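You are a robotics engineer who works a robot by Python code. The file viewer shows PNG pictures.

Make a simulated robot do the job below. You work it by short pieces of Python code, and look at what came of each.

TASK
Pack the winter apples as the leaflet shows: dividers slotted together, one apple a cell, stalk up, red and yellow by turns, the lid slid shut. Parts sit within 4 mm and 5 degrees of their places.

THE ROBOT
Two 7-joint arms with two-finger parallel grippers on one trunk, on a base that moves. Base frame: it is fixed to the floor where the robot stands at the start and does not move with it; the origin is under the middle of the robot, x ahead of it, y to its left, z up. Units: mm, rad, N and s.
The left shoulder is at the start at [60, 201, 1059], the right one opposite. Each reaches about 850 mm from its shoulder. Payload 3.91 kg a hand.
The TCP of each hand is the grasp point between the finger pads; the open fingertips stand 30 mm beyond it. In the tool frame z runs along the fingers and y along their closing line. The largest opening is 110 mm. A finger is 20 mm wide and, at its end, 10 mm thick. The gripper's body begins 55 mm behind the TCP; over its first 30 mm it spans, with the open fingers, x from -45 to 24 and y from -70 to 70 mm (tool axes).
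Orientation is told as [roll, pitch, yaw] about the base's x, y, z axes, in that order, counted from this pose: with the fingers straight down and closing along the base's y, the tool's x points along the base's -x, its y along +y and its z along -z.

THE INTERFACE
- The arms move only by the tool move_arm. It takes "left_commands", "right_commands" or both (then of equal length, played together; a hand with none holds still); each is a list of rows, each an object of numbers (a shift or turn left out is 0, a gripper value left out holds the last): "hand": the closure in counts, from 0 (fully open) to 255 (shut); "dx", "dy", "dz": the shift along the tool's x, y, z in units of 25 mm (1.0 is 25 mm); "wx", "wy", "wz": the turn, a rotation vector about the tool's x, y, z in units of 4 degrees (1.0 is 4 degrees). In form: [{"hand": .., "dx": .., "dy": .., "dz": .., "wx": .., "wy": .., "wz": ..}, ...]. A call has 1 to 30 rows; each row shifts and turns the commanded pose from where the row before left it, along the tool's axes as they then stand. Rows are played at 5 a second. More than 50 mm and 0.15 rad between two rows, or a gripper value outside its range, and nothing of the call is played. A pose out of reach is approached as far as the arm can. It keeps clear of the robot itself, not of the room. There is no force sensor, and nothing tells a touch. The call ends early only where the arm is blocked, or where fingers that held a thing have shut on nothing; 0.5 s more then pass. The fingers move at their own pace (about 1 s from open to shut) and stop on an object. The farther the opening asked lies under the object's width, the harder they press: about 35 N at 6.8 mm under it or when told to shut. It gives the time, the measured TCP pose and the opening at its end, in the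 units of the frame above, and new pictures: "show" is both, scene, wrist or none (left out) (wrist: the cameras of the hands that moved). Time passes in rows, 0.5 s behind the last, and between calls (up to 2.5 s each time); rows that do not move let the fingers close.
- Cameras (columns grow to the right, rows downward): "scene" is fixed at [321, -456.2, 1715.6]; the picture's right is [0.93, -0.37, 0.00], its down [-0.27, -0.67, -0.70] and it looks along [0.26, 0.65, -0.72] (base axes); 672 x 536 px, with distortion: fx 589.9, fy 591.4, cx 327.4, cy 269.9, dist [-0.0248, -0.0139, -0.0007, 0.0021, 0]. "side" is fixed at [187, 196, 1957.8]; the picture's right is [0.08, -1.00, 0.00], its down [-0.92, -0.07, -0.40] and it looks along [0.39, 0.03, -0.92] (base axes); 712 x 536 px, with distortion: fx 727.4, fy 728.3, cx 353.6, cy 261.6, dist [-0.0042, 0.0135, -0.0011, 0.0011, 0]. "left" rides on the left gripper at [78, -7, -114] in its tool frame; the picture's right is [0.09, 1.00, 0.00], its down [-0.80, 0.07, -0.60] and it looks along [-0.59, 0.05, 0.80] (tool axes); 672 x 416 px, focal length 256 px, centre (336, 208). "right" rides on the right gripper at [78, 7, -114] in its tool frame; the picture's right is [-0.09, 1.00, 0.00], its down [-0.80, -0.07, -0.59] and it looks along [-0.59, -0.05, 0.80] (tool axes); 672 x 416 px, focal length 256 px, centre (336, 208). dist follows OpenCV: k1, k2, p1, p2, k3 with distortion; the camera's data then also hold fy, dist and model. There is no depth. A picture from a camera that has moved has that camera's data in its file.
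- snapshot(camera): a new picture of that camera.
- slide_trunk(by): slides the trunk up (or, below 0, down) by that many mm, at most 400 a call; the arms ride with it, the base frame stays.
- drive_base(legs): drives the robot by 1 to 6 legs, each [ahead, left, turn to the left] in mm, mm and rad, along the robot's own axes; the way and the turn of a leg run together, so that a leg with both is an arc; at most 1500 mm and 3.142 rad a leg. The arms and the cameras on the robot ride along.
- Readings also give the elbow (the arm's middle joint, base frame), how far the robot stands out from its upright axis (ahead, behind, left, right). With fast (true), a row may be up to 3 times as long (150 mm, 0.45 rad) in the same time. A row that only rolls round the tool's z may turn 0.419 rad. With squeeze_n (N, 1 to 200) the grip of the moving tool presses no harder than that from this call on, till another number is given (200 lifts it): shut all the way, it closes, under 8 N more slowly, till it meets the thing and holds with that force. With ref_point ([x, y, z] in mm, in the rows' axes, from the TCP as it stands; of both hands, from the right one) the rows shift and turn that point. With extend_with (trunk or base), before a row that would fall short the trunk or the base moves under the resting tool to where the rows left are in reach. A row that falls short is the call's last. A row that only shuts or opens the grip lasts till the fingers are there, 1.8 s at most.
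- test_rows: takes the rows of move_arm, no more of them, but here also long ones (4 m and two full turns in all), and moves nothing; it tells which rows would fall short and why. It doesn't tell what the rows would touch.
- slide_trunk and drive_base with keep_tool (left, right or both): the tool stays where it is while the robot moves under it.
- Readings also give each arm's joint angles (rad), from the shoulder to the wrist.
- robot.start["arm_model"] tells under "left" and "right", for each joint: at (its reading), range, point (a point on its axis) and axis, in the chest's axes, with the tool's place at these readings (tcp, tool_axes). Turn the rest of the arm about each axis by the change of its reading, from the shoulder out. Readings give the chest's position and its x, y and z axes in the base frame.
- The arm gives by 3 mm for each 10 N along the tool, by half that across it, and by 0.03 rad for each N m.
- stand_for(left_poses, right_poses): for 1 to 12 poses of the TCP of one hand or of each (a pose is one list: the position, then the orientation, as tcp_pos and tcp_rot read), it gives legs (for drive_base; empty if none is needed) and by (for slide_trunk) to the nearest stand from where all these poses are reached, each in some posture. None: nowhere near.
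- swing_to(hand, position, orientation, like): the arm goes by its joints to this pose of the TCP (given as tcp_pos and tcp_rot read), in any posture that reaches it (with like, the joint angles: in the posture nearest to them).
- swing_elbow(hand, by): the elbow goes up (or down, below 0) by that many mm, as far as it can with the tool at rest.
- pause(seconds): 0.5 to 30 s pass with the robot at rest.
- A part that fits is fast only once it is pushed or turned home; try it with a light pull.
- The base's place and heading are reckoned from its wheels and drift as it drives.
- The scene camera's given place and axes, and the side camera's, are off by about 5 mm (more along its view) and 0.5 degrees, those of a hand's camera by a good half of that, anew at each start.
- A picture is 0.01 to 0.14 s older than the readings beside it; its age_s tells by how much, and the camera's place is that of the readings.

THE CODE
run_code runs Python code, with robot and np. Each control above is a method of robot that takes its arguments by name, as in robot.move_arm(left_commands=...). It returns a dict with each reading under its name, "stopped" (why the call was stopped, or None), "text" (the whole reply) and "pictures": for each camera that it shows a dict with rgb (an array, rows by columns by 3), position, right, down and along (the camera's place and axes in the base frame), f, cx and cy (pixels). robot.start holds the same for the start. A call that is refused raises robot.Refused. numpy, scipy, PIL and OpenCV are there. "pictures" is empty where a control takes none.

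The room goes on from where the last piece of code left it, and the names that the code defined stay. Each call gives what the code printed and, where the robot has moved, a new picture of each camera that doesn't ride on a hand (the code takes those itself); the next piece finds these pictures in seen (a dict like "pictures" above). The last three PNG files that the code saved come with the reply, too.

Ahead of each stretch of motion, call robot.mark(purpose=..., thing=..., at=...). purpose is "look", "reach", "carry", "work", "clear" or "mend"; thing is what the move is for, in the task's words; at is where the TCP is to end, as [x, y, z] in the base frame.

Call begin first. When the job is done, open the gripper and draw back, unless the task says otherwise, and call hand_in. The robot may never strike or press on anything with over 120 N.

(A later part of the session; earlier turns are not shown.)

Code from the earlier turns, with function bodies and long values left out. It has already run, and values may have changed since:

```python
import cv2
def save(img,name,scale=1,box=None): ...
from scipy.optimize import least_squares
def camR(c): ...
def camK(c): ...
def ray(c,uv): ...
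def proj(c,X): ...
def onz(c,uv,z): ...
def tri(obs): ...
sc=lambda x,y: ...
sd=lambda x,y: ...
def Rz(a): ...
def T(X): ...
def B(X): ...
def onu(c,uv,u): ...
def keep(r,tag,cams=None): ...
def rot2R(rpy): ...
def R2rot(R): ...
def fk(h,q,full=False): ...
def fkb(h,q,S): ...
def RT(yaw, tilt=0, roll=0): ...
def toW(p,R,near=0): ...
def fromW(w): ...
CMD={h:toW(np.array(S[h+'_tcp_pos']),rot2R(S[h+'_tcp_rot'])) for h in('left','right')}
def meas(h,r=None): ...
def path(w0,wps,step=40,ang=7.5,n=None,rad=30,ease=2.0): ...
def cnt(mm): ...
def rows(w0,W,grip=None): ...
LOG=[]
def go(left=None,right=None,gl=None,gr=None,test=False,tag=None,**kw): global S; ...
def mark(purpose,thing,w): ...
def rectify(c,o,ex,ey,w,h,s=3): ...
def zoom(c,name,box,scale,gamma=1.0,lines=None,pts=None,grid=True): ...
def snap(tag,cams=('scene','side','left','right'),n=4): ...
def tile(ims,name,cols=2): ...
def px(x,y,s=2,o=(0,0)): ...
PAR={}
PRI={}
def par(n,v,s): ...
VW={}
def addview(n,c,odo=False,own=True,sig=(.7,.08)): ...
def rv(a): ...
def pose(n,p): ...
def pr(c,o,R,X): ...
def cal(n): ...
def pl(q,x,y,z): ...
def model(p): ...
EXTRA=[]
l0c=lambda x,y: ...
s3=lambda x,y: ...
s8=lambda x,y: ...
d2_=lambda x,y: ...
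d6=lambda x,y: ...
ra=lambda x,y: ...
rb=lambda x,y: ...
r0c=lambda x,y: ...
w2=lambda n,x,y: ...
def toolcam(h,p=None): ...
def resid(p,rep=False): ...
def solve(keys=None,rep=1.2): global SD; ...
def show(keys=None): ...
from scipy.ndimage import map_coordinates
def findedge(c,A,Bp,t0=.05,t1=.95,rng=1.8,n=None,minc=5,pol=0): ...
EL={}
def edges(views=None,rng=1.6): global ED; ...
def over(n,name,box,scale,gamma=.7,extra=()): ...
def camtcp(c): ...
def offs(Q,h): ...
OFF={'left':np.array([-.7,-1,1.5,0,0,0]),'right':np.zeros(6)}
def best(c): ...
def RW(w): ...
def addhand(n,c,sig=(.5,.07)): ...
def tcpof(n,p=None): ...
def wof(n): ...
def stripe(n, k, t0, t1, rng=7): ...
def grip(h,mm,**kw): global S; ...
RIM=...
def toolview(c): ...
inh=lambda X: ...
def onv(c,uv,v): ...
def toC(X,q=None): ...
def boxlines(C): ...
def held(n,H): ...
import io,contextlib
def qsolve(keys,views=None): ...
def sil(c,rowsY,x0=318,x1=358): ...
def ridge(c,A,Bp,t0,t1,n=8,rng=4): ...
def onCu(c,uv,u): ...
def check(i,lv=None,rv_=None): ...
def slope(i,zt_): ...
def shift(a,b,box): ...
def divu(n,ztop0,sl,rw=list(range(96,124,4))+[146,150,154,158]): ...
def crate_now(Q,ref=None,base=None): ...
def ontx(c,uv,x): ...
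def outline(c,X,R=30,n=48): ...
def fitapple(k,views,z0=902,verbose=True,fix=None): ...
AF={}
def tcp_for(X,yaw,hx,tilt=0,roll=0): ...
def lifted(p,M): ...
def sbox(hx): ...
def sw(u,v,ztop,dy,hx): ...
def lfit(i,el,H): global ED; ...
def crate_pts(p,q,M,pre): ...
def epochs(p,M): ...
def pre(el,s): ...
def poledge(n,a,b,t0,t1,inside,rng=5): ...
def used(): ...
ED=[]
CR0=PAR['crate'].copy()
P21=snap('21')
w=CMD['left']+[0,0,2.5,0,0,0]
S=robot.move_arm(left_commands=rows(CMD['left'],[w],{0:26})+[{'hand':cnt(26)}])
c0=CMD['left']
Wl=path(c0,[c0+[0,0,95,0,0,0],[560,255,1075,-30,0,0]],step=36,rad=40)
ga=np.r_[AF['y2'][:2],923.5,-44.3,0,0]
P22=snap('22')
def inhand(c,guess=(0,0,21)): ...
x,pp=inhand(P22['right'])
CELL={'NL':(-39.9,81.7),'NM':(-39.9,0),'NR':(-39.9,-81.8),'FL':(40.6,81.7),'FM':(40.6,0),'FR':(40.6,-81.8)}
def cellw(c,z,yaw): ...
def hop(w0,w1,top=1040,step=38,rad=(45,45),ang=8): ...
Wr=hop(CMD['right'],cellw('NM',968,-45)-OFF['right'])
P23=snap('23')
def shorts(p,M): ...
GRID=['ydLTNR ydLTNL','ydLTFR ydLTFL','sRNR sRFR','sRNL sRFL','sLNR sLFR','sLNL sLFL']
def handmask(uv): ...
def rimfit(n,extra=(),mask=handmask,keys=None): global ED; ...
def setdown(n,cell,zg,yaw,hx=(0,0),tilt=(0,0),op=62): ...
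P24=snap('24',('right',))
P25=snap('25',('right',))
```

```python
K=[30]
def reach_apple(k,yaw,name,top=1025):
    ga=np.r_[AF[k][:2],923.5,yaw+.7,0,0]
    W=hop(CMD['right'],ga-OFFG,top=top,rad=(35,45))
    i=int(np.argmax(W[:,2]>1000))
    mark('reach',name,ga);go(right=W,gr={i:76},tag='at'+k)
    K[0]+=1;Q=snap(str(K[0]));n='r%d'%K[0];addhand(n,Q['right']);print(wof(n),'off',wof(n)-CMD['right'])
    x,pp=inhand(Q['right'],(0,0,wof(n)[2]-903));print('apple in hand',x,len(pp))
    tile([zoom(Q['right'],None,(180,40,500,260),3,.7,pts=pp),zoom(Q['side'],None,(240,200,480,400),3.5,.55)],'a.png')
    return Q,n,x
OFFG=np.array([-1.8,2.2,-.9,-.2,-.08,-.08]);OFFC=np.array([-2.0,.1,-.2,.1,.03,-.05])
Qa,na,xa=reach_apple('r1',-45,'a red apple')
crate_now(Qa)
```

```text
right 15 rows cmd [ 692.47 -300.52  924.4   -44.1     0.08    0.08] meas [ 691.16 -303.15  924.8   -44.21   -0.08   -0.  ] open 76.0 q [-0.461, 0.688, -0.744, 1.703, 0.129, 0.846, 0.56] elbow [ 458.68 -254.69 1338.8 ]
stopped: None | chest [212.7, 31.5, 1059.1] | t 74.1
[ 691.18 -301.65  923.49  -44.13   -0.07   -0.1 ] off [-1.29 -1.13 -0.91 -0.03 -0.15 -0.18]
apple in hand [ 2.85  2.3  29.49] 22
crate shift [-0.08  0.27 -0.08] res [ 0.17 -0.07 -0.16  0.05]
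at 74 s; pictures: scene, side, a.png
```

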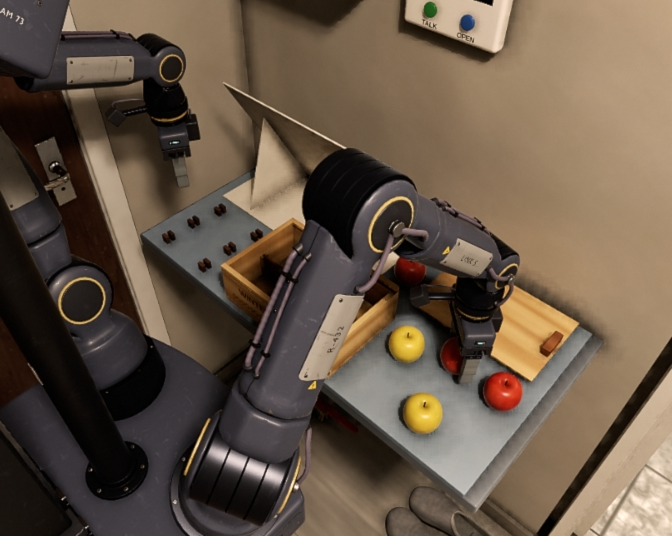

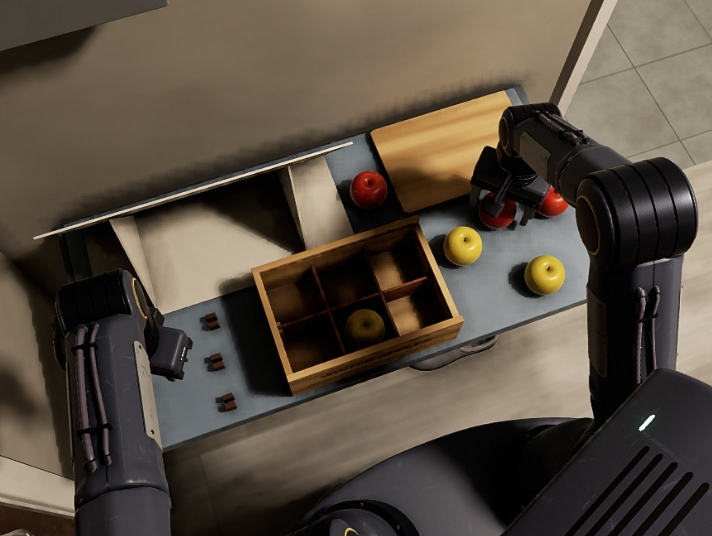

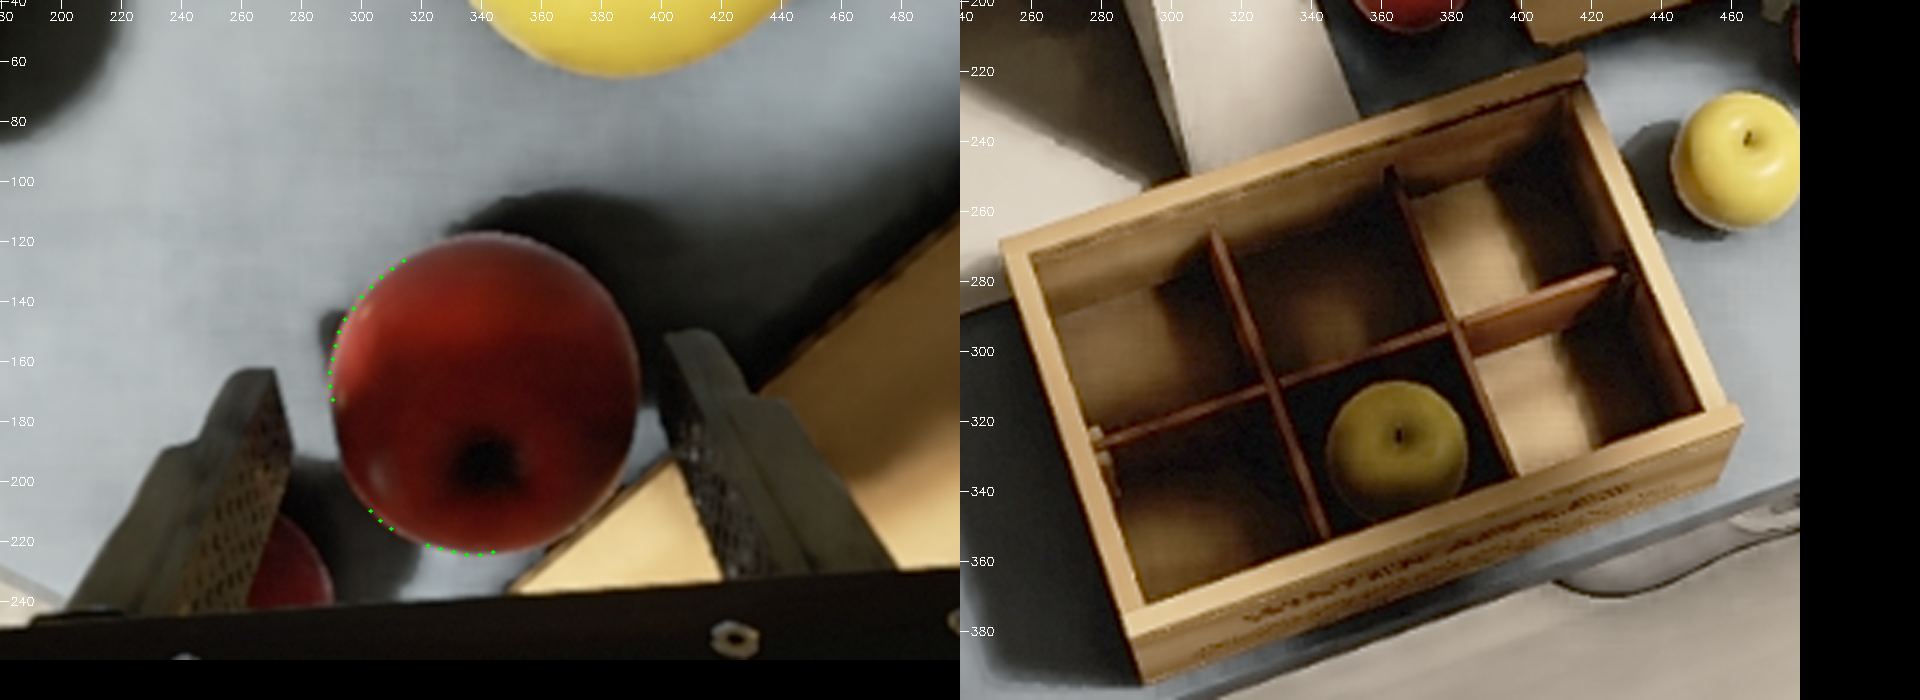

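```python
def close_on(x):
    global S
    d=RW(CMD['right'])@np.array([x[0],x[1],0]);d[2]=0
    if np.linalg.norm(d)>1.5:
        w=CMD['right']+np.r_[d,0,0,0]
        S=robot.move_arm(right_commands=rows(CMD['right'],[w],{0:68})+[{'hand':255}]);CMD['right']=w
    else: S=robot.move_arm(right_commands=[{'hand':255}])
    print('opening',S['right_opening'],meas('right'),S['stopped'])
def sidefit(Q):
    # the crate's place from its rim in the side camera
    global ED
    K[0]+=1;n='sd%d'%K[0];addview(n,Q['side']);PRI['crate']=(PAR['crate'].copy(),np.array([1.5,1.5,.5]));c0=PAR['crate'].copy()
    EL[n]=['ycTFR ycTFL','ycEN ycEF','ycEiN ycEiF','ycTFL ycTNL','ycIFL ycINL','ycINR ycINL'];ED=[]
    with contextlib.redirect_stdout(io.StringIO()):
        for g in(2,1.3): edges([n],g);solve(['crate'],rep=9)
    out=PAR['crate'].copy();PAR['crate']=c0;return out
REFS=sidefit(P22);REFC=CR0+[-.45,.93,.02]
def crate_upd(Q):
    PAR['crate']=REFC+sidefit(Q)-REFS;print('crate',PAR['crate'],'moved',PAR['crate']-REFC)
crate_upd(Qa)
def carry(cell,yaw,name,tilt=(0,0),W=None):
    t=cellw(cell,968,yaw);t[4:]=tilt
    if W is None: W=hop(CMD['right'],t-OFFC)
    mark('carry',name,cellw(cell,931,yaw));go(right=W,tag='hov'+cell)
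    K[0]+=1;Q=snap(str(K[0]),('right','left'));n='r%d'%K[0];addhand(n,Q['right'],sig=(.8,.07));rimfit(n)
    print(toC(wof(n)[:3]),'wanted',CELL[cell],wof(n),'off',wof(n)-CMD['right'])
    over(n,'a.png',(0,0,672,260),2,.5,RIM[:8]+GRID);return Q,n
close_on(xa)
OFFC=np.array([-1.6,-1,-.2,.1,.03,-.05])
Qb,nb=carry('NL',-45,'a red apple')
```

```text
crate [606.85 -24.88   0.73] moved [ 0.05 -0.03  0.03]
opening 57.6 [ 689.97 -298.45  924.2   -44.1    -0.21    0.28] None
right 16 rows cmd [567.52  57.31 968.2  -44.37  -0.03   0.05] meas [565.17  59.29 967.5  -44.1   -0.2    0.12] open 57.6 q [-1.232, 0.892, -0.597, 1.623, 0.25, 0.995, 1.396] elbow [ 353.13  -97.6  1341.5 ]
stopped: None | chest [211.1, 32.7, 1060.3] | t 79.8
r34 fit [('cTNR', 17, 0.0), ('cINL', 9, 0.0)] [-0.15 -0.48  0.08 -0.01  0.    0.03]
[-40.78  86.54 967.47] wanted (-39.9, 81.7) [564.98  61.13 967.47 -44.13  -0.16   0.09] off [-2.54  3.82 -0.73  0.24 -0.13  0.04]
at 80 s; pictures: scene, side, a.png
```

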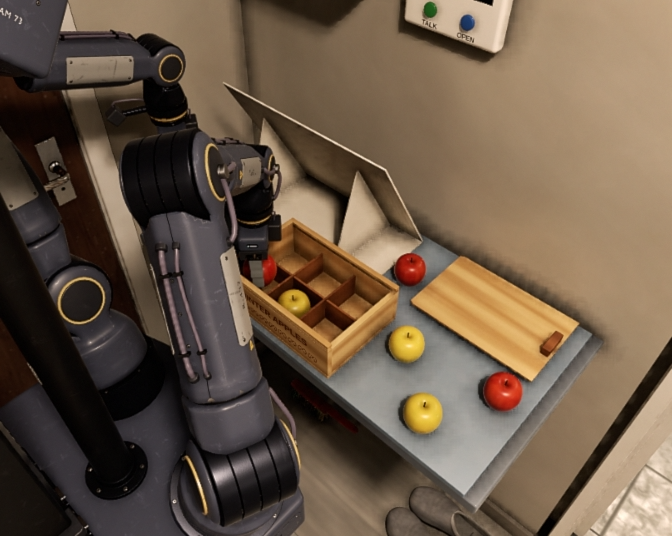

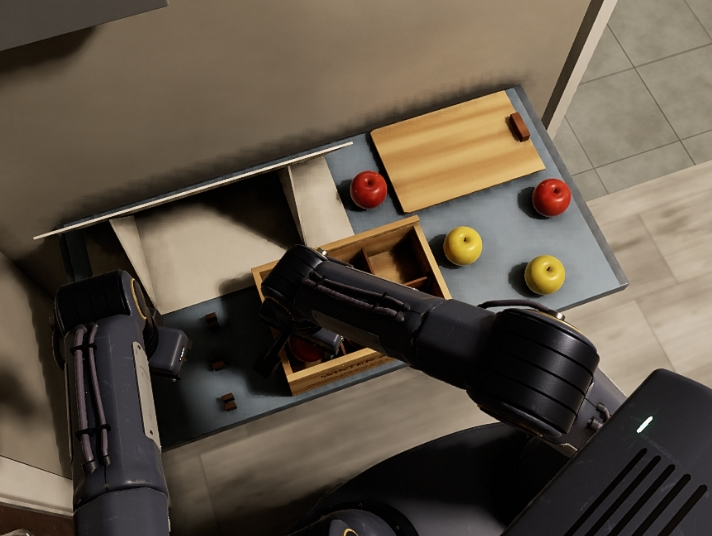

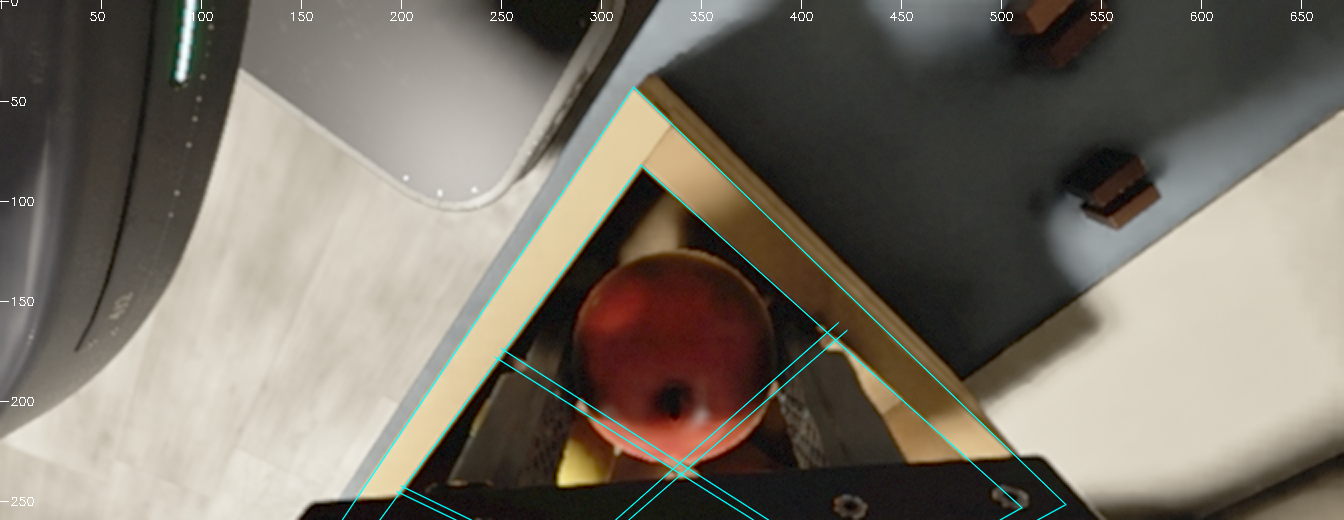

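```python
def setdown(n,cell,zg,yaw,hx=(0,0),tilt=(0,0),name='an apple',t=None):
    if t is None:
        t=cellw(cell,zg+PAR['cd'][6]+.1,yaw);t[4:]=tilt;t[:2]-=(RW(t)@np.array([hx[0],hx[1],0]))[:2]*.5
    e=t-wof(n);print('correction',e);assert np.abs(e[:2]).max()<7
    e[3:]=0;w=CMD['right']+e;dz=-e[2]
    go(right=np.array([w+[0,0,dz*f,0,0,0] for f in(.96,.82,.58,.33,.13,.03,0)]),tag='set'+cell)
    Q=snap('set',('right',));print('at',toC(best(Q['right'])[:3]+PAR['armR']),'give',(best(Q['right'])-CMD['right'])[2].round(1))
    return Q
def release(name):
    op=S['right_opening']+5.3;mark('clear',name,meas('right'));grip('right',op);return snap('rel',('right',))
Qc=setdown(nb,'NL',wof(na)[2],-45,(-1.4,0))
if (best(Qc['right'])-CMD['right'])[2]<3.5:
    Qd=release('a red apple')
    tile([zoom(c['right'],None,(200,60,480,250),3,.45) for c in(Qc,Qd)],'a.png')
```

```text
correction [  0.44  -4.34 -36.59  -0.14   0.16  -0.09]
right 7 rows cmd [567.96  52.97 931.61 -44.37  -0.03   0.05] meas [565.87  52.52 932.   -44.1   -0.2    0.12] open 57.6 q [-1.21, 0.946, -0.59, 1.676, 0.29, 0.894, 1.353] elbow [ 363.6   -83.99 1335.9 ]
stopped: None | chest [211.1, 32.7, 1060.5] | t 81.3
at [-39.99  80.08 931.49] give 0.7
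right opening 62.7 meas [565.69  52.6  931.7  -44.1   -0.25   0.16] None
at 82 s; pictures: scene, side, a.png
```

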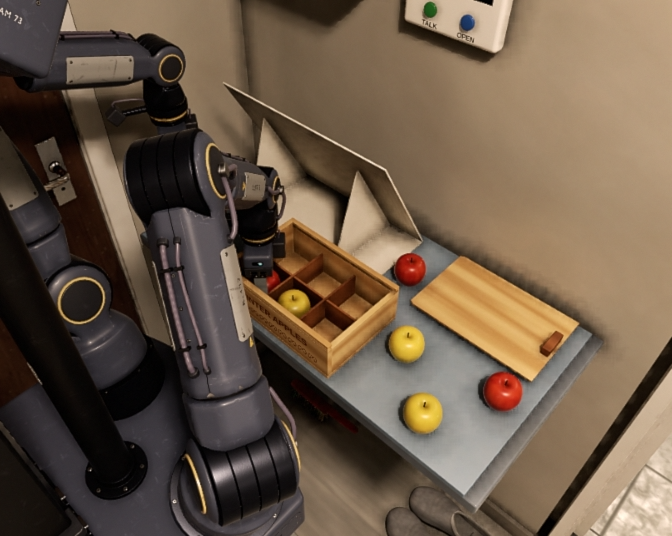

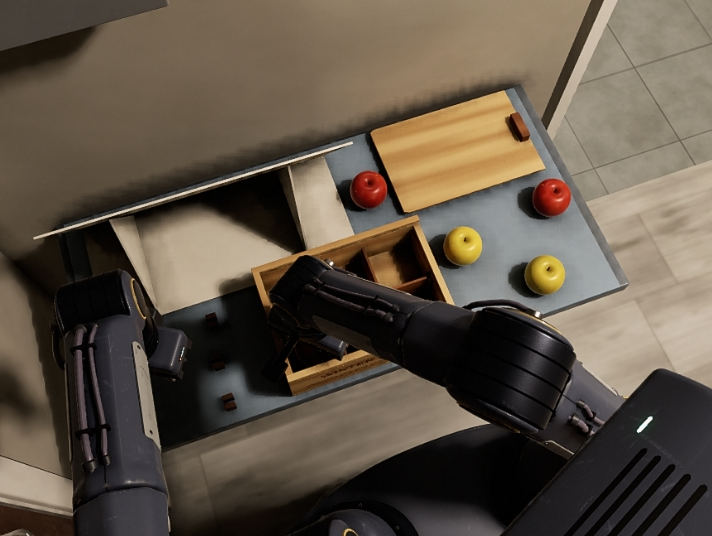

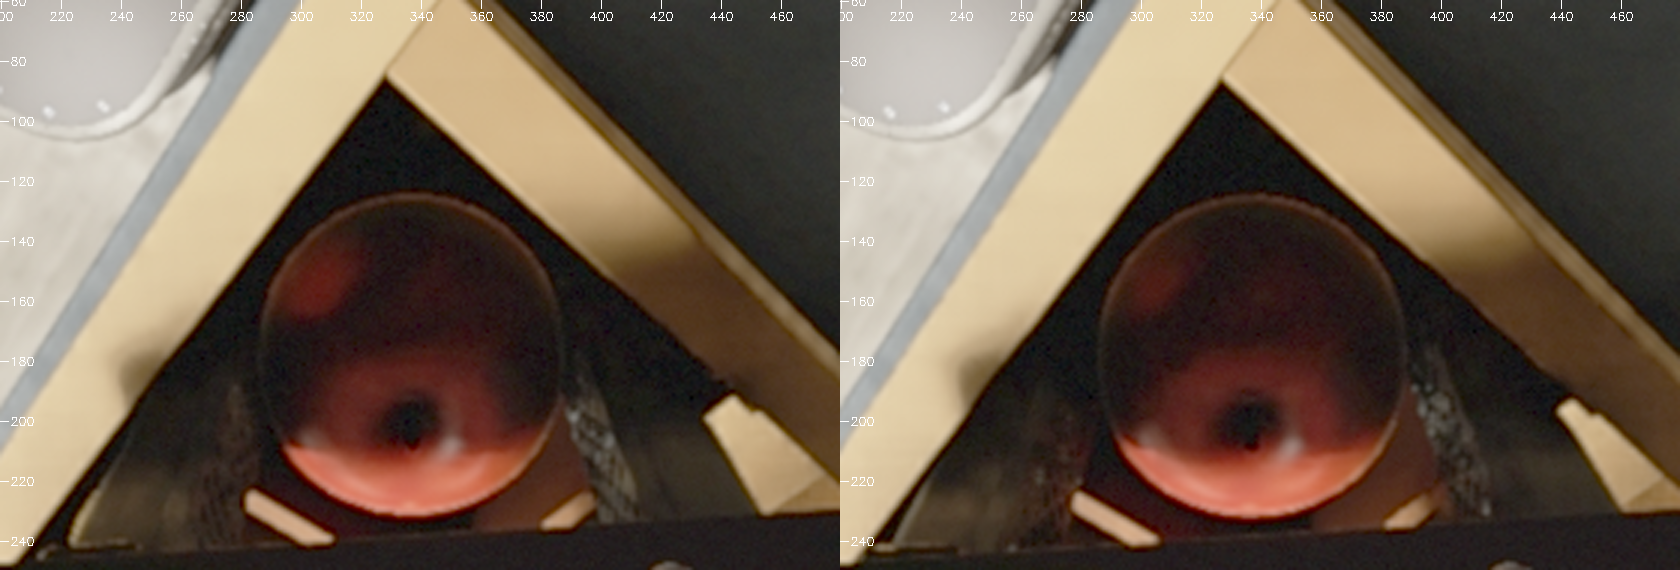

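```python
def outline2(c,X,R=30.2,n=60,lo=.88,hi=1.12):
    p=proj(c,B(X))[0];o=T(c['position']);d=(X-o)/np.linalg.norm(X-o);e1=np.cross(d,[0,1,0.]);e1/=np.linalg.norm(e1);e2=np.cross(d,e1)
    im=255*(np.asarray(c['rgb'],float).clip(0,255)/255)**.6;im=cv2.GaussianBlur(im,(0,0),.6);out=[]
    for a in np.linspace(0,2*np.pi,n,endpoint=False):
        q=proj(c,B(X+R*(np.cos(a)*e1+np.sin(a)*e2)))[0];L=np.linalg.norm(q-p);u=(q-p)/L
        s=np.arange(L*lo-.5,L*hi+.5,.1);g=p+s[:,None]*u
        pf=np.stack([map_coordinates(im[...,k],[g[:,1],g[:,0]],order=1) for k in range(3)],1);df=np.linalg.norm(pf[:-10]-pf[10:],axis=1);i=df.argmax()
        if df[i]>7 and 0<i<len(df)-1: out.append(g[i+5])
    return np.array(out)
def circ(c,X,R=30.2,**kw):
    X=np.array(X,float)
    for it in range(3):
        pts=outline2(c,X,**kw);rs=np.array([np.r_[T(ray(c,uv)[0]),T(ray(c,uv)[1])] for uv in pts])
        f=lambda x:np.r_[np.linalg.norm(np.cross(rs[:,:3]-np.r_[x[:2],X[2]],rs[:,3:]),axis=1)-x[2],(x[2]-R)*.5]
        s=least_squares(f,[X[0],X[1],R],loss='cauchy',f_scale=.5);X[:2]=s.x[:2]
    return s.x,pts
def inhand(c,guess=(0,0,21)): return circ(toolview(c),guess,lo=.85,hi=1.15)
print('y2 in hand',inhand(P22['right'])[0],'r1',inhand(Qa['right'],(0,0,20.5))[0],inhand(Qb['right'],(0,0,20.5))[0])
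def incell(Q):
    K[0]+=1;n='r%d'%K[0];addhand(n,Q['right'],sig=(.8,.07));rimfit(n,extra=[('ycINL','ycIFL',None)] if 0 else []);w=wof(n)
    x,pp=circ(cal(n),[w[0],w[1],903+7.3],lo=.85,hi=1.15);print('tcp',toC(w[:3]),'apple',toC(np.r_[x[:2],0])[:2],x[2].round(1));return n,pp
n1,pp=incell(P25);n2,pp=incell(Qd)
zoom(cal(n2),'a.png',(150,0,560,260),3,.5,pts=pp,lines=[(model(PAR)[e.split()[0]],model(PAR)[e.split()[1]]) for e in RIM[:8]+GRID])
x,pp=circ(cal(Qa['side']),pl(PAR['crate'],-40,0,909.3));print('side NM',toC(np.r_[x[:2],0]),x[2])
```

```text
y2 in hand [ 2.03  0.1  29.47] r1 [ 3.62  2.97 29.68] [-1.01 -0.02 30.37]
r35 fit [('cINR', 25, -0.1), ('cTNR', 20, 0.1)] [-0.53 -0.01 -0.46  0.    0.01  0.05]
tcp [-39.72  -0.44 929.17] apple [-40.7    1.18] 30.3
r36 fit [('cTNR', 18, 0.0), ('cINL', 10, 0.1)] [ 0.24 -0.79  0.12 -0.01 -0.01 -0.01]
tcp [-39.97  79.62 931.3 ] apple [-39.02  78.71] 30.7
side NM [-39.92  -0.24   0.  ] 30.412107048159065
at 82 s; pictures: a.png
```

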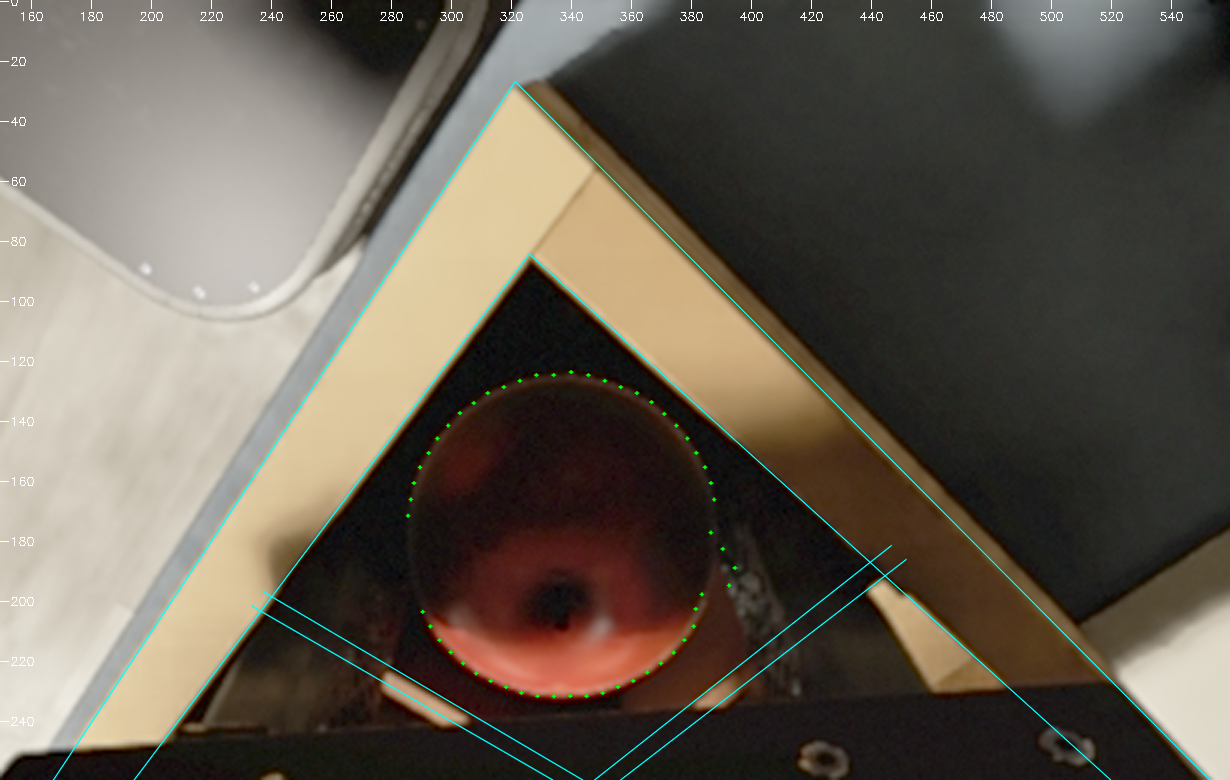

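```python
mark('mend','a red apple',cellw('NL',931,-45))
c0=CMD['right'].copy();w=c0+[-1.0,3.4,-.6,0,0,0]
W=np.array([c0,c0+[-.2,.7,1.5,0,0,0],w+[0,0,1.8,0,0,0],w])
rw=rows(c0,W);rw[0]={'hand':255}
S=robot.move_arm(right_commands=rw);CMD['right']=w;print(S['right_opening'],meas('right'),S['stopped'])
Qc=snap('set',('right',));n2,pp=incell(Qc)
```

```text
57.4 [565.64  56.67 930.8  -44.1   -0.33   0.08] None
r37 fit [('cTNR', 17, 0.0)] [-0.25 -0.    0.01  0.    0.    0.02]
tcp [-40.3   83.48 930.61] apple [-39.5   82.92] 30.6
at 84 s; pictures: scene, side
```

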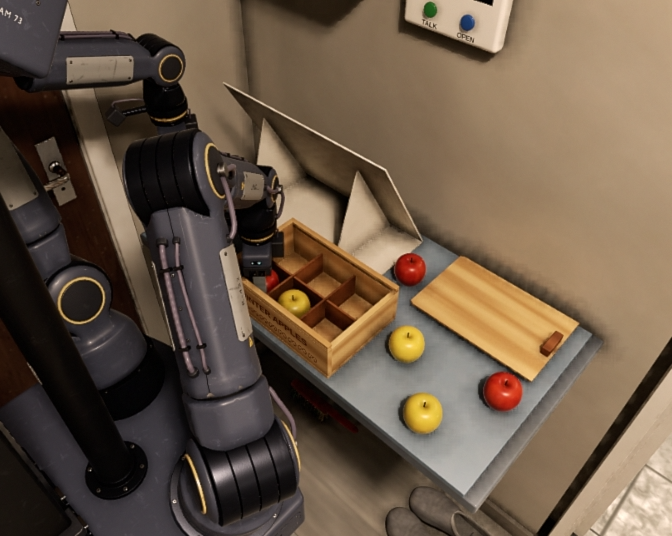

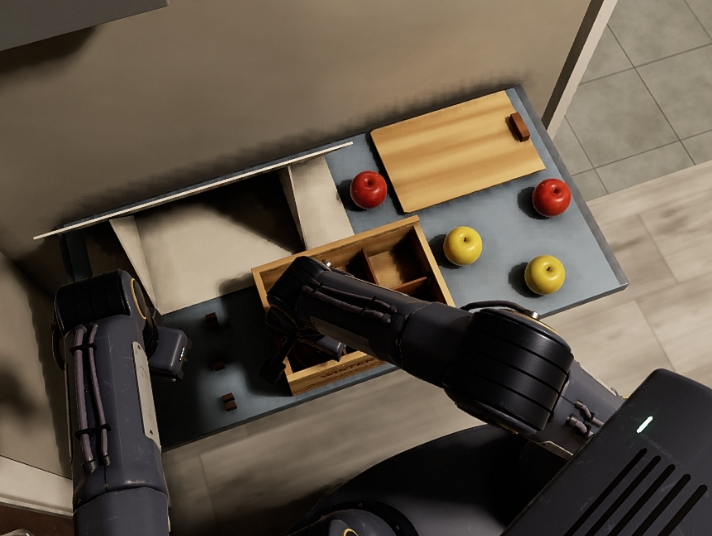

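```python
def release(name):
    op=S['right_opening']+4.8;mark('clear',name,meas('right'));grip('right',op);return snap('rel',('right',))
Qd=release('a red apple')
OFFM=np.array([-1.9,1.1,-.6,0,-.08,0]);OFFG=OFFM.copy()
Qa,na,xa=reach_apple('y1',-45,'a yellow apple')
crate_upd(Qa)
def cells(Q,cs):
    c=cal(Q['side']);allp=[]
    for k in cs:
        x,pp=circ(c,pl(PAR['crate'],*CELL[k],909.3));print(k,toC(np.r_[x[:2],0])[:2],x[2].round(1));allp+=list(pp)
    return allp
_=cells(Qa,['NM','NL'])
```

```text
right opening 62.3 meas [565.71  56.09 930.7  -44.27  -0.08   0.24] None
right 14 rows cmd [ 651.09 -221.09  924.1   -44.3     0.08    0.  ] meas [ 648.6  -220.24  919.8   -44.27   -0.24    0.08] open 75.5 q [-0.679, 0.677, -0.73, 1.869, 0.122, 0.763, 0.768] elbow [ 430.88 -221.33 1351.2 ]
stopped: None | chest [212.0, 32.0, 1058.3] | t 87.9
[ 649.15 -218.79  918.98  -44.32   -0.17    0.04] off [-1.93  2.29 -5.12 -0.02 -0.25  0.04]
apple in hand [ 0.98 -0.13 29.57] 58
crate [605.99 -23.88   0.81] moved [-0.81  0.98  0.11]
NM [-40.01  -0.19] 30.6
NL [-38.55  81.18] 30.7
at 88 s; pictures: scene, side, a.png
```

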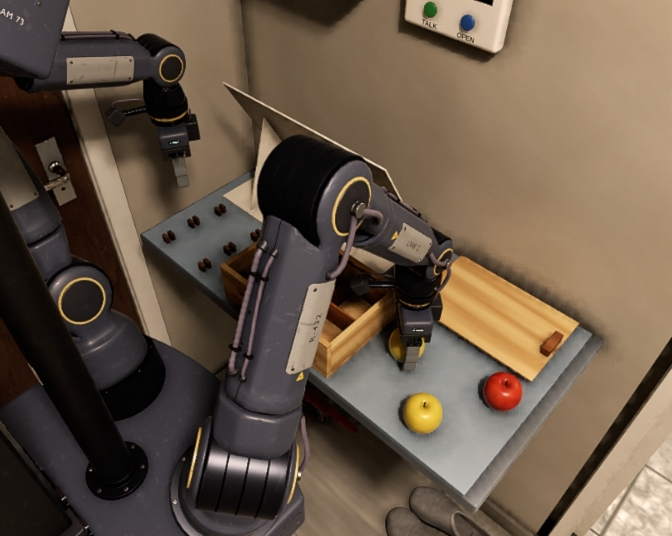

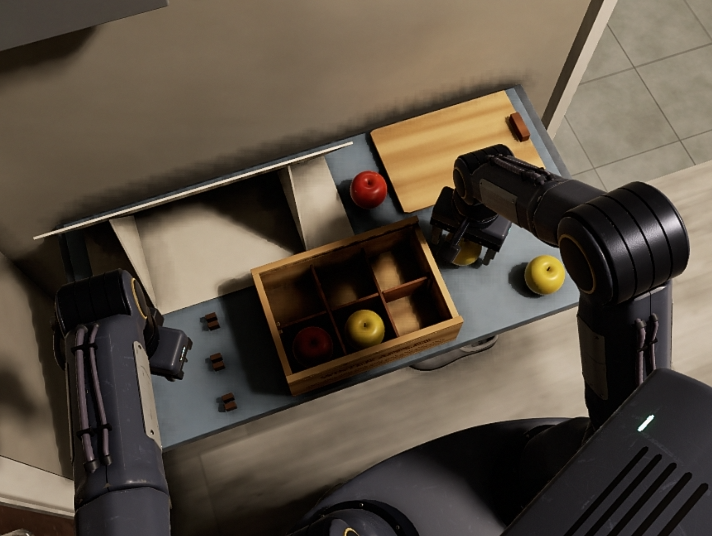

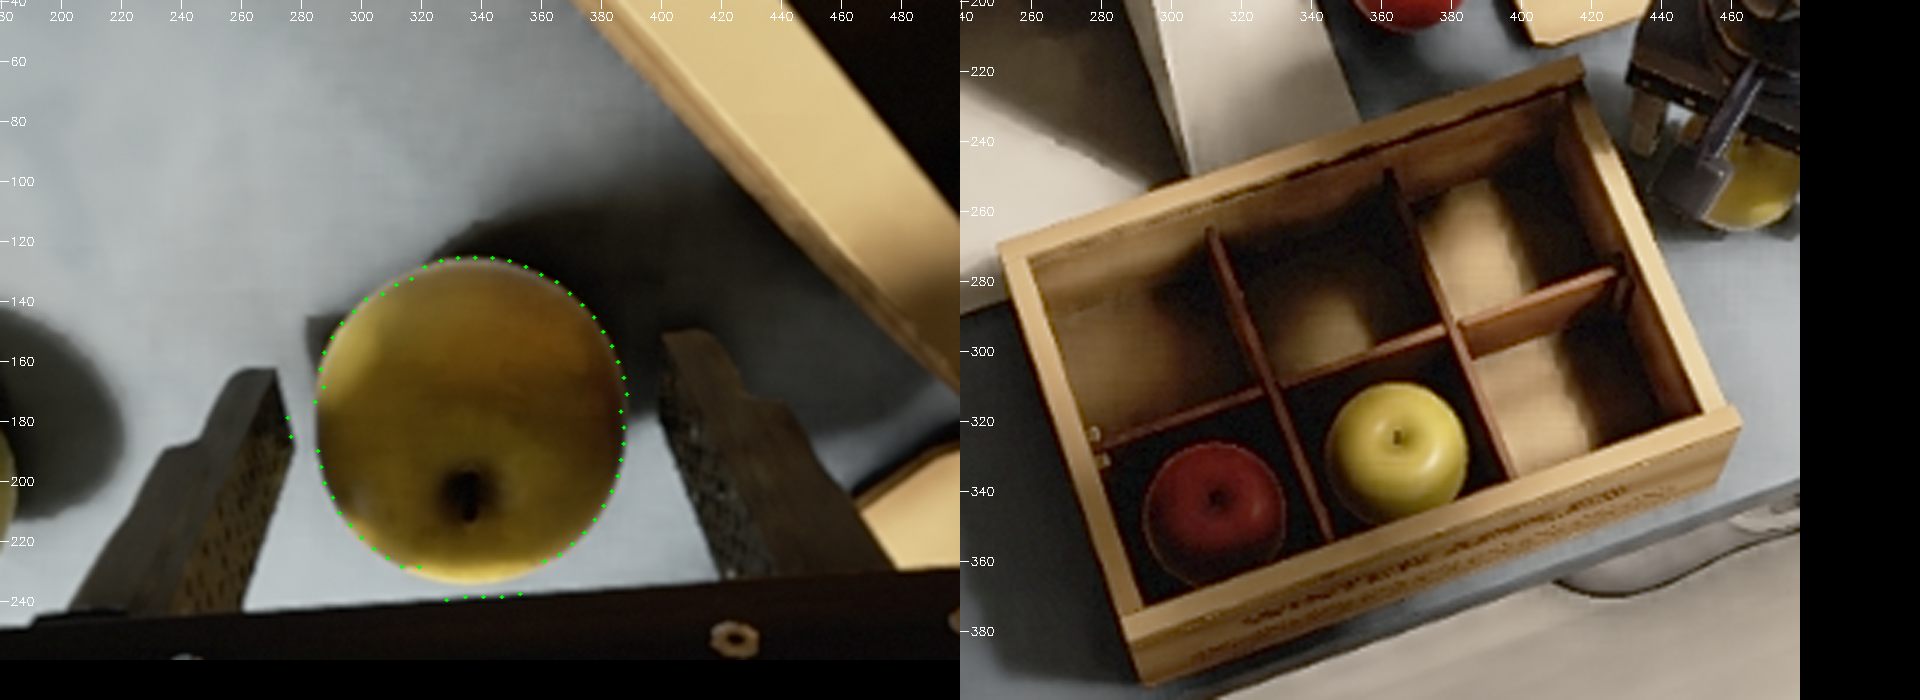

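```python
Q=snap('chk',('right','left'));print(camtcp(Q['right'])-CMD['right'],camtcp(Qa['right'])-CMD['right']);offs(Qa,'right');offs(Qa,'left');print(inhand(Q['right'],(0,0,16))[0]);print(S['text'])
for t,c,r_ in LOG[-9:]: print(t,toW(np.array(r_['right_tcp_pos']),rot2R(r_['right_tcp_rot']))-c['right'],toW(np.array(r_['left_tcp_pos']),rot2R(r_['left_tcp_rot']))[:3]-c['left'][:3],r_['robot x, y, heading'],r_['trunk travel left (down, up)'],r_['chest axes'][2])
```

```text
[-1.36  0.79 -3.76 -0.01 -0.18  0.06] [-1.36  0.79 -3.76 -0.01 -0.18  0.06]
38 right read [-2.48  0.84 -4.3   0.03 -0.32  0.08] cam [-1.36  0.79 -3.76 -0.01 -0.18  0.06] fk [-3.22  0.59 -3.61  0.01 -0.24  0.14]
38 left read [-1.82  2.2   0.    0.06 -0.13  0.01] cam [-0.9   3.68  0.49  0.06 -0.04  0.12] fk [-2.51  1.48  1.49 -0.05  0.05  0.07]
[ 0.97 -0.13 29.58]
clock: 87.9
left_tcp_pos: [404.5, 462.7, 1075.0]
left_tcp_rot: [-0.001, 0.002, -0.102]
left_opening: 26.0
left_joint angles: [0.04, 0.003, -0.037, 1.868, -0.368, 1.262, -0.51]
left_elbow: [130.3, 344.2, 1377.6]
right_tcp_pos: [682.0, 63.8, 919.8]
right_tcp_rot: [-0.002, 0.004, -0.352]
right_opening: 75.5
right_joint angles: [-0.679, 0.677, -0.73, 1.869, 0.122, 0.763, 0.768]
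right_elbow: [483.7, -26.1, 1351.2]
right joints allow a turn about the tool's z of: [2.967, -4.538]
trunk travel left (down, up): [-503.0, 87.0]
robot x, y, heading: [213.1, 26.7, 0.443]
stands out: [498.0, 287.0, 379.0, 298.0]
chest position: [212.0, 32.0, 1058.3]
chest axes: [[0.9046, 0.4263, -0.0015], [-0.4263, 0.9046, -0.0005], [0.0012, 0.0011, 1.0]]
mesh1 [-1.31  1.01 -0.1   0.04 -0.08  0.08] [-0.35 -0.78  1.32] [213.1, 26.7, 0.443] [-503.0, 87.0] [0.0014, 0.0005, 1.0]
home1 [-1.62  0.81 -0.2   0.04 -0.08  0.08] [-1.33 -0.02  4.22] [213.2, 26.7, 0.443] [-503.0, 87.0] [0.0011, 0.0002, 1.0]
aty2 [-1.74  1.5   0.45 -0.2  -0.16 -0.08] [-1.02  2.28  0.7 ] [213.1, 26.7, 0.443] [-503.0, 87.0] [0.0009, 0.001, 1.0]
hovNM [-1.64 -1.58  0.8   0.1   0.04 -0.04] [-0.98  2.37  0.8 ] [213.1, 26.7, 0.443] [-503.0, 87.0] [0.0007, 0.0014, 1.0]
setNM [-3.1  -0.57  2.64  0.1  -0.08  0.  ] [-1.19  2.14  0.7 ] [213.1, 26.7, 0.443] [-503.0, 87.0] [0.0004, 0.0011, 1.0]
atr1 [-1.31 -2.62  0.4  -0.11 -0.16 -0.08] [-0.7   3.23 -0.1 ] [213.1, 26.7, 0.443] [-503.0, 87.0] [0.0013, 0.001, 1.0]
hovNL [-2.35  1.98 -0.7   0.28 -0.17  0.07] [-1.07  4.38  1.  ] [213.1, 26.7, 0.443] [-503.0, 87.0] [0.0006, 0.0017, 1.0]
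setNL [-2.09 -0.46  0.39  0.28 -0.17  0.07] [-1.02  4.25  1.  ] [213.1, 26.7, 0.443] [-503.0, 87.0] [0.0006, 0.0017, 1.0]
aty1 [-2.48  0.84 -4.3   0.03 -0.32  0.08] [-1.82  2.2   0.  ] [213.1, 26.7, 0.443] [-503.0, 87.0] [0.0012, 0.0011, 1.0]
at 88 s; pictures: none, as the robot has not moved
```

```python
def close_on(n,x):
    global S
    d=RW(CMD['right'])@np.array([x[0]-1.4,x[1],0]);d[2]=923.5-wof(n)[2]
    if abs(d[2])<2: d[2]=0
    if np.linalg.norm(d)>1.8:
        d*=.85;w=CMD['right']+np.r_[d,0,0,0]
        S=robot.move_arm(right_commands=rows(CMD['right'],[w],{0:68})+[{'hand':255}]);CMD['right']=w
    else: S=robot.move_arm(right_commands=[{'hand':255}])
    Q=snap('grip',('right',));w=best(Q['right'])+np.r_[PAR['armR'],0,0,0];hx=inhand(Q['right'],(0,0,w[2]-903))[0]-[1.4,0,0]
    print('opening',S['right_opening'],w,'off',w-CMD['right'],'apple',hx,S['stopped']);return w,hx
def carry(cell,yaw,name,off,tilt=(0,0),via=None):
    t=cellw(cell,970,yaw);t[4:]=tilt;t[:2]-=np.sign(CELL[cell])*[1.0,1.0]
    o=np.r_[(off[:2]+OFFM[:2])/2,off[2],0,0,0]
    W=hop(CMD['right'],t-o,top=1043) if via is None else via(t-o)
    mark('carry',name,cellw(cell,931,yaw));go(right=W,tag='hov'+cell)
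    K[0]+=1;Q=snap(str(K[0]),('right','left'));n='r%d'%K[0];addhand(n,Q['right'],sig=(.8,.07));rimfit(n)
    print(toC(wof(n)[:3]),'wanted',CELL[cell],wof(n),'off',wof(n)-CMD['right'])
    over(n,'a.png',(0,0,672,260),2,.5,RIM[:8]+GRID);return Q,n
CELL.update({'NR':(-40.3,-82.2),'FL':(40.9,82.2),'FM':(40.9,0),'FR':(40.9,-82.2)})
wg,hx=close_on(na,xa)
Qb,nb=carry('FR',-45,'a yellow apple',wg-CMD['right'])
print(inhand(Qb['right'],(0,0,wg[2]-903))[0])
```

```text
opening 57.3 [ 649.22 -219.56  924.24  -44.3    -0.22    0.17] off [-2.04  1.85 -3.71  0.   -0.3   0.17] apple [ 0.15  0.3  29.51] None
right 10 rows cmd [ 649.02 -105.97  973.71  -44.19    0.      0.  ] meas [ 648.11 -104.78  972.8   -44.27   -0.2     0.12] open 57.0 q [-0.935, 0.726, -0.712, 1.723, 0.152, 0.958, 1.033] elbow [ 398.14 -173.06 1360.6 ]
stopped: None | chest [211.9, 32.3, 1058.8] | t 91.8
r40 fit [('cTFR', 27, 0.1), ('cEiN', 25, -0.0), ('cEN', 26, 0.1)] [ 0.77 -1.28  1.63 -0.05 -0.01  0.02]
[ 41.13 -81.5  973.66] wanted (40.9, -82.2) [ 648.27 -104.79  973.66  -44.33   -0.22    0.06] off [-0.75  1.17 -0.04 -0.13 -0.22  0.06]
[ 0.49 -0.27 30.34]
at 92 s; pictures: scene, side, a.png
```

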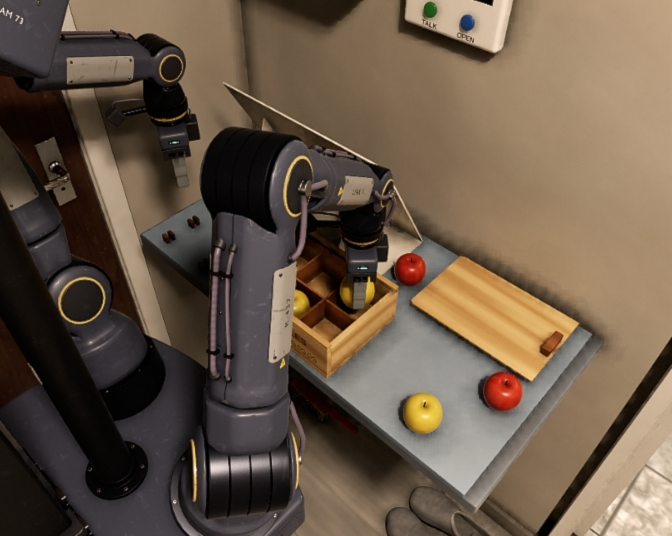

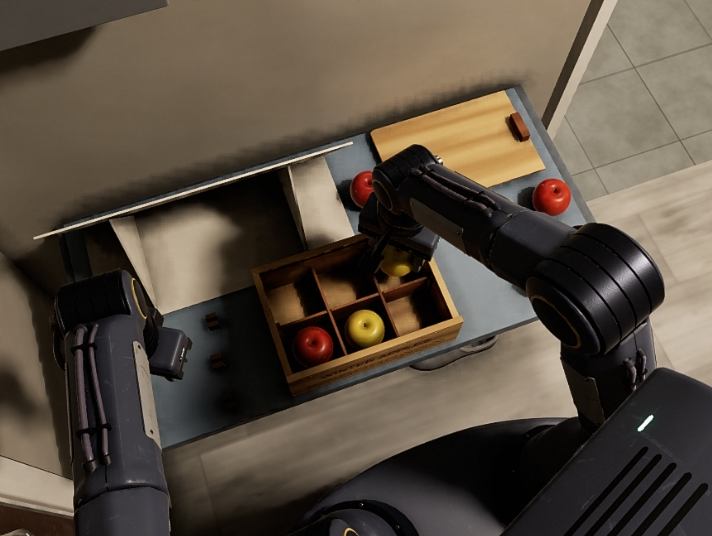

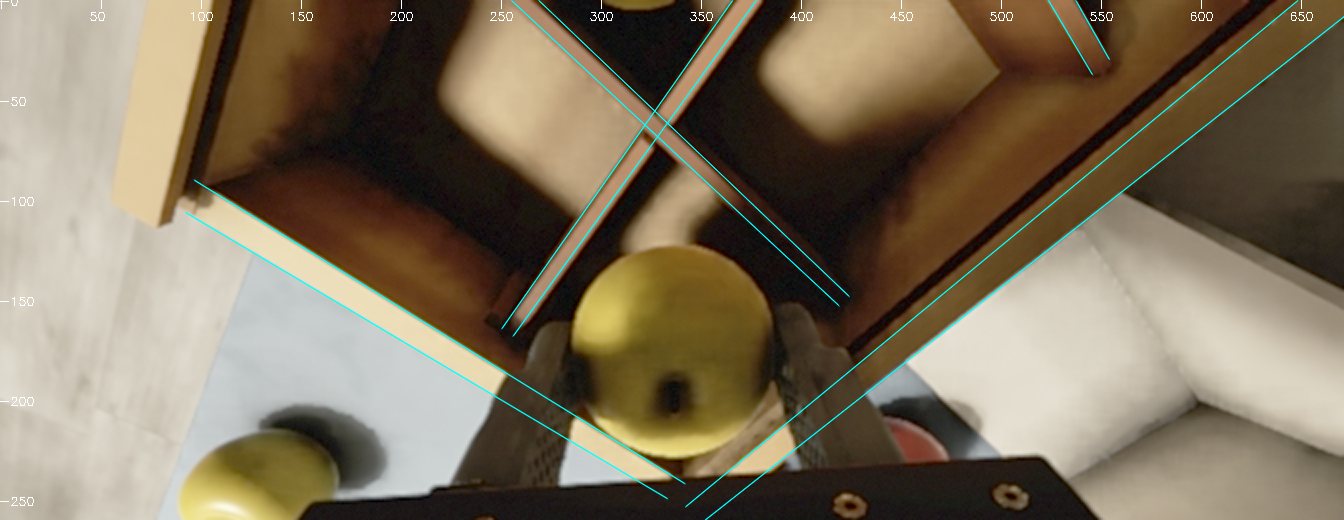

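```python
def setdown(n,cell,zg,yaw,hx=(0,0),tilt=(0,0),t=None,k=.7):
    if t is None:
        t=cellw(cell,zg+PAR['cd'][6]-.2,yaw);t[4:]=tilt;t[:2]-=(RW(t)@np.array([hx[0],hx[1],0]))[:2]*.7
    raw=VW[n]['w']+np.r_[PAR['armR'],0,0,0];now=raw.copy();now[:2]+=k*(wof(n)-raw)[:2]
    now[:2]-=.3*((raw-CMD['right'])[:2]-OFFM[:2])
    e=t-now;print('correction',e);assert np.abs(e[:2]).max()<7
    e[3:]=0;w=CMD['right']+e;dz=-e[2]
    go(right=np.array([w+[0,0,dz*f,0,0,0] for f in(.96,.82,.58,.33,.13,.03,0)]),tag='set'+cell)
    Q=snap('set',('right',));b=best(Q['right']);print('at',toC(b[:3]+PAR['armR']),'want z',t[2].round(1),'give',(b-CMD['right'])[2].round(1));incell(Q)
    return Q
Qc=setdown(nb,'FR',wg[2],-45,(-.6,0),k=.5)
zoom(Qc['right'],'a.png',(0,0,672,260),2,.5);
```

```text
correction [ -0.01  -0.65 -40.64   0.16   0.23  -0.11]
right 7 rows cmd [ 649.   -106.62  933.06  -44.19    0.      0.  ] meas [ 646.45 -106.77  934.2   -44.27   -0.2     0.12] open 57.0 q [-0.883, 0.787, -0.675, 1.766, 0.182, 0.845, 1.005] elbow [ 419.09 -163.7  1346.1 ]
stopped: None | chest [211.8, 32.3, 1058.8] | t 93.5
at [ 39.52 -82.24 933.  ] want z 931.3 give 0.8
r41 fit [('cTFR', 28, 0.0), ('cEiN', 30, -0.2), ('cEN', 29, 0.2)] [ 0.3  -0.17  0.84 -0.02  0.01  0.02]
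tcp [ 39.82 -82.43 933.85] apple [ 40.1  -82.87] 30.7
at 94 s; pictures: scene, side, a.png
```

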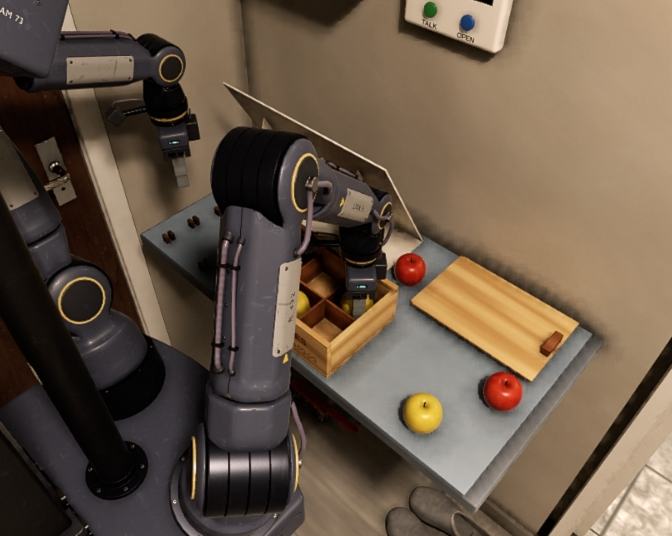

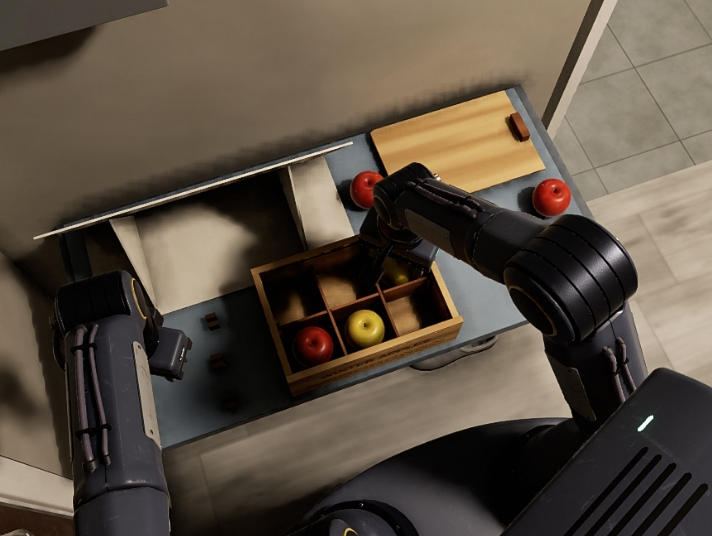

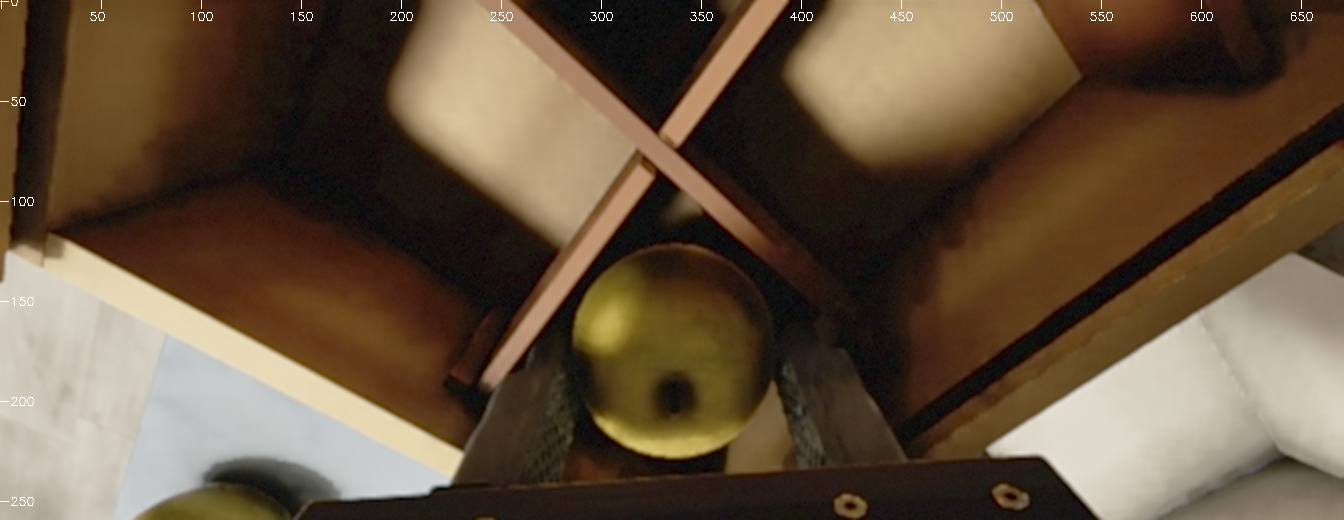

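```python
PFR=Qc;nFR='r41'
Qd=release('a yellow apple')
OFFG=np.array([-1.9,1.3,-1.5,0,-.15,0.05])
def hopturn(w0,w1,top,step=38,ang=8.2):
    w0=np.array(w0,float);w1=np.array(w1,float)
    a0=w0.copy();a0[2]=max(w0[2]+5,994);a=w0.copy();a[2]=top;a[3:]+=.08*(w1-w0)[3:]
    b=w1.copy();b[2]=top;b[3:]-=.16*(w1-w0)[3:];b1=w1.copy();b1[2]=w1[2]+42
    return path(w0,[a0,a,b,b1,w1],step=step,ang=ang,rad=[3,30,45,5])
def reach_apple(k,yaw,name,top=1025,W=None,ga=None):
    if ga is None: ga=np.r_[AF[k][:2],923.5,yaw+.7,0,0]
    if W is None: W=hop(CMD['right'],ga-OFFG,top=top,rad=(35,45)) if abs(yaw-CMD['right'][3])<5 else hopturn(CMD['right'],ga-OFFG,top)
    i=int(np.argmax(W[:,2]>1000))
    mark('reach',name,ga);go(right=W,gr={i:76},tag='at'+k)
    K[0]+=1;Q=snap(str(K[0]));n='r%d'%K[0];addhand(n,Q['right']);print(wof(n),'off',wof(n)-CMD['right'])
    x,pp=inhand(Q['right'],(0,0,wof(n)[2]-903));print('apple in hand',x,len(pp))
    tile([zoom(Q['right'],None,(180,40,500,260),3,.7,pts=pp),zoom(Q['side'],None,(240,200,480,400),3.5,.55)],'a.png')
    return Q,n,x
Qa,na,xa=reach_apple('y3',45,'a yellow apple')
crate_upd(Qa);_=cells(Qa,['NM','NL','FR'])
```

```text
right opening 61.7 meas [ 646.87 -107.07  933.7   -44.15   -0.24    0.08] None
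right 16 rows cmd [ 563.22 -323.26  925.     45.7     0.15   -0.05] meas [ 561.71 -323.89  923.     45.8     0.16    0.33] open 75.9 q [-0.469, 0.337, -0.717, 2.166, -0.195, 0.651, -0.838] elbow [ 369.14 -317.73 1376.3 ]
stopped: None | chest [212.2, 32.3, 1058.8] | t 98.7
[ 561.52 -321.51  922.03   45.67    0.13    0.3 ] off [-1.7   1.75 -2.97 -0.03 -0.02  0.35]
apple in hand [ 0.37 -0.45 29.82] 60
crate [607.09 -25.17   0.85] moved [ 0.29 -0.32  0.15]
NM [-39.35  -0.79] 30.5
NL [-38.61  80.99] 30.7
FR [ 39.5 -82.7] 30.9
at 99 s; pictures: scene, side, a.png
```

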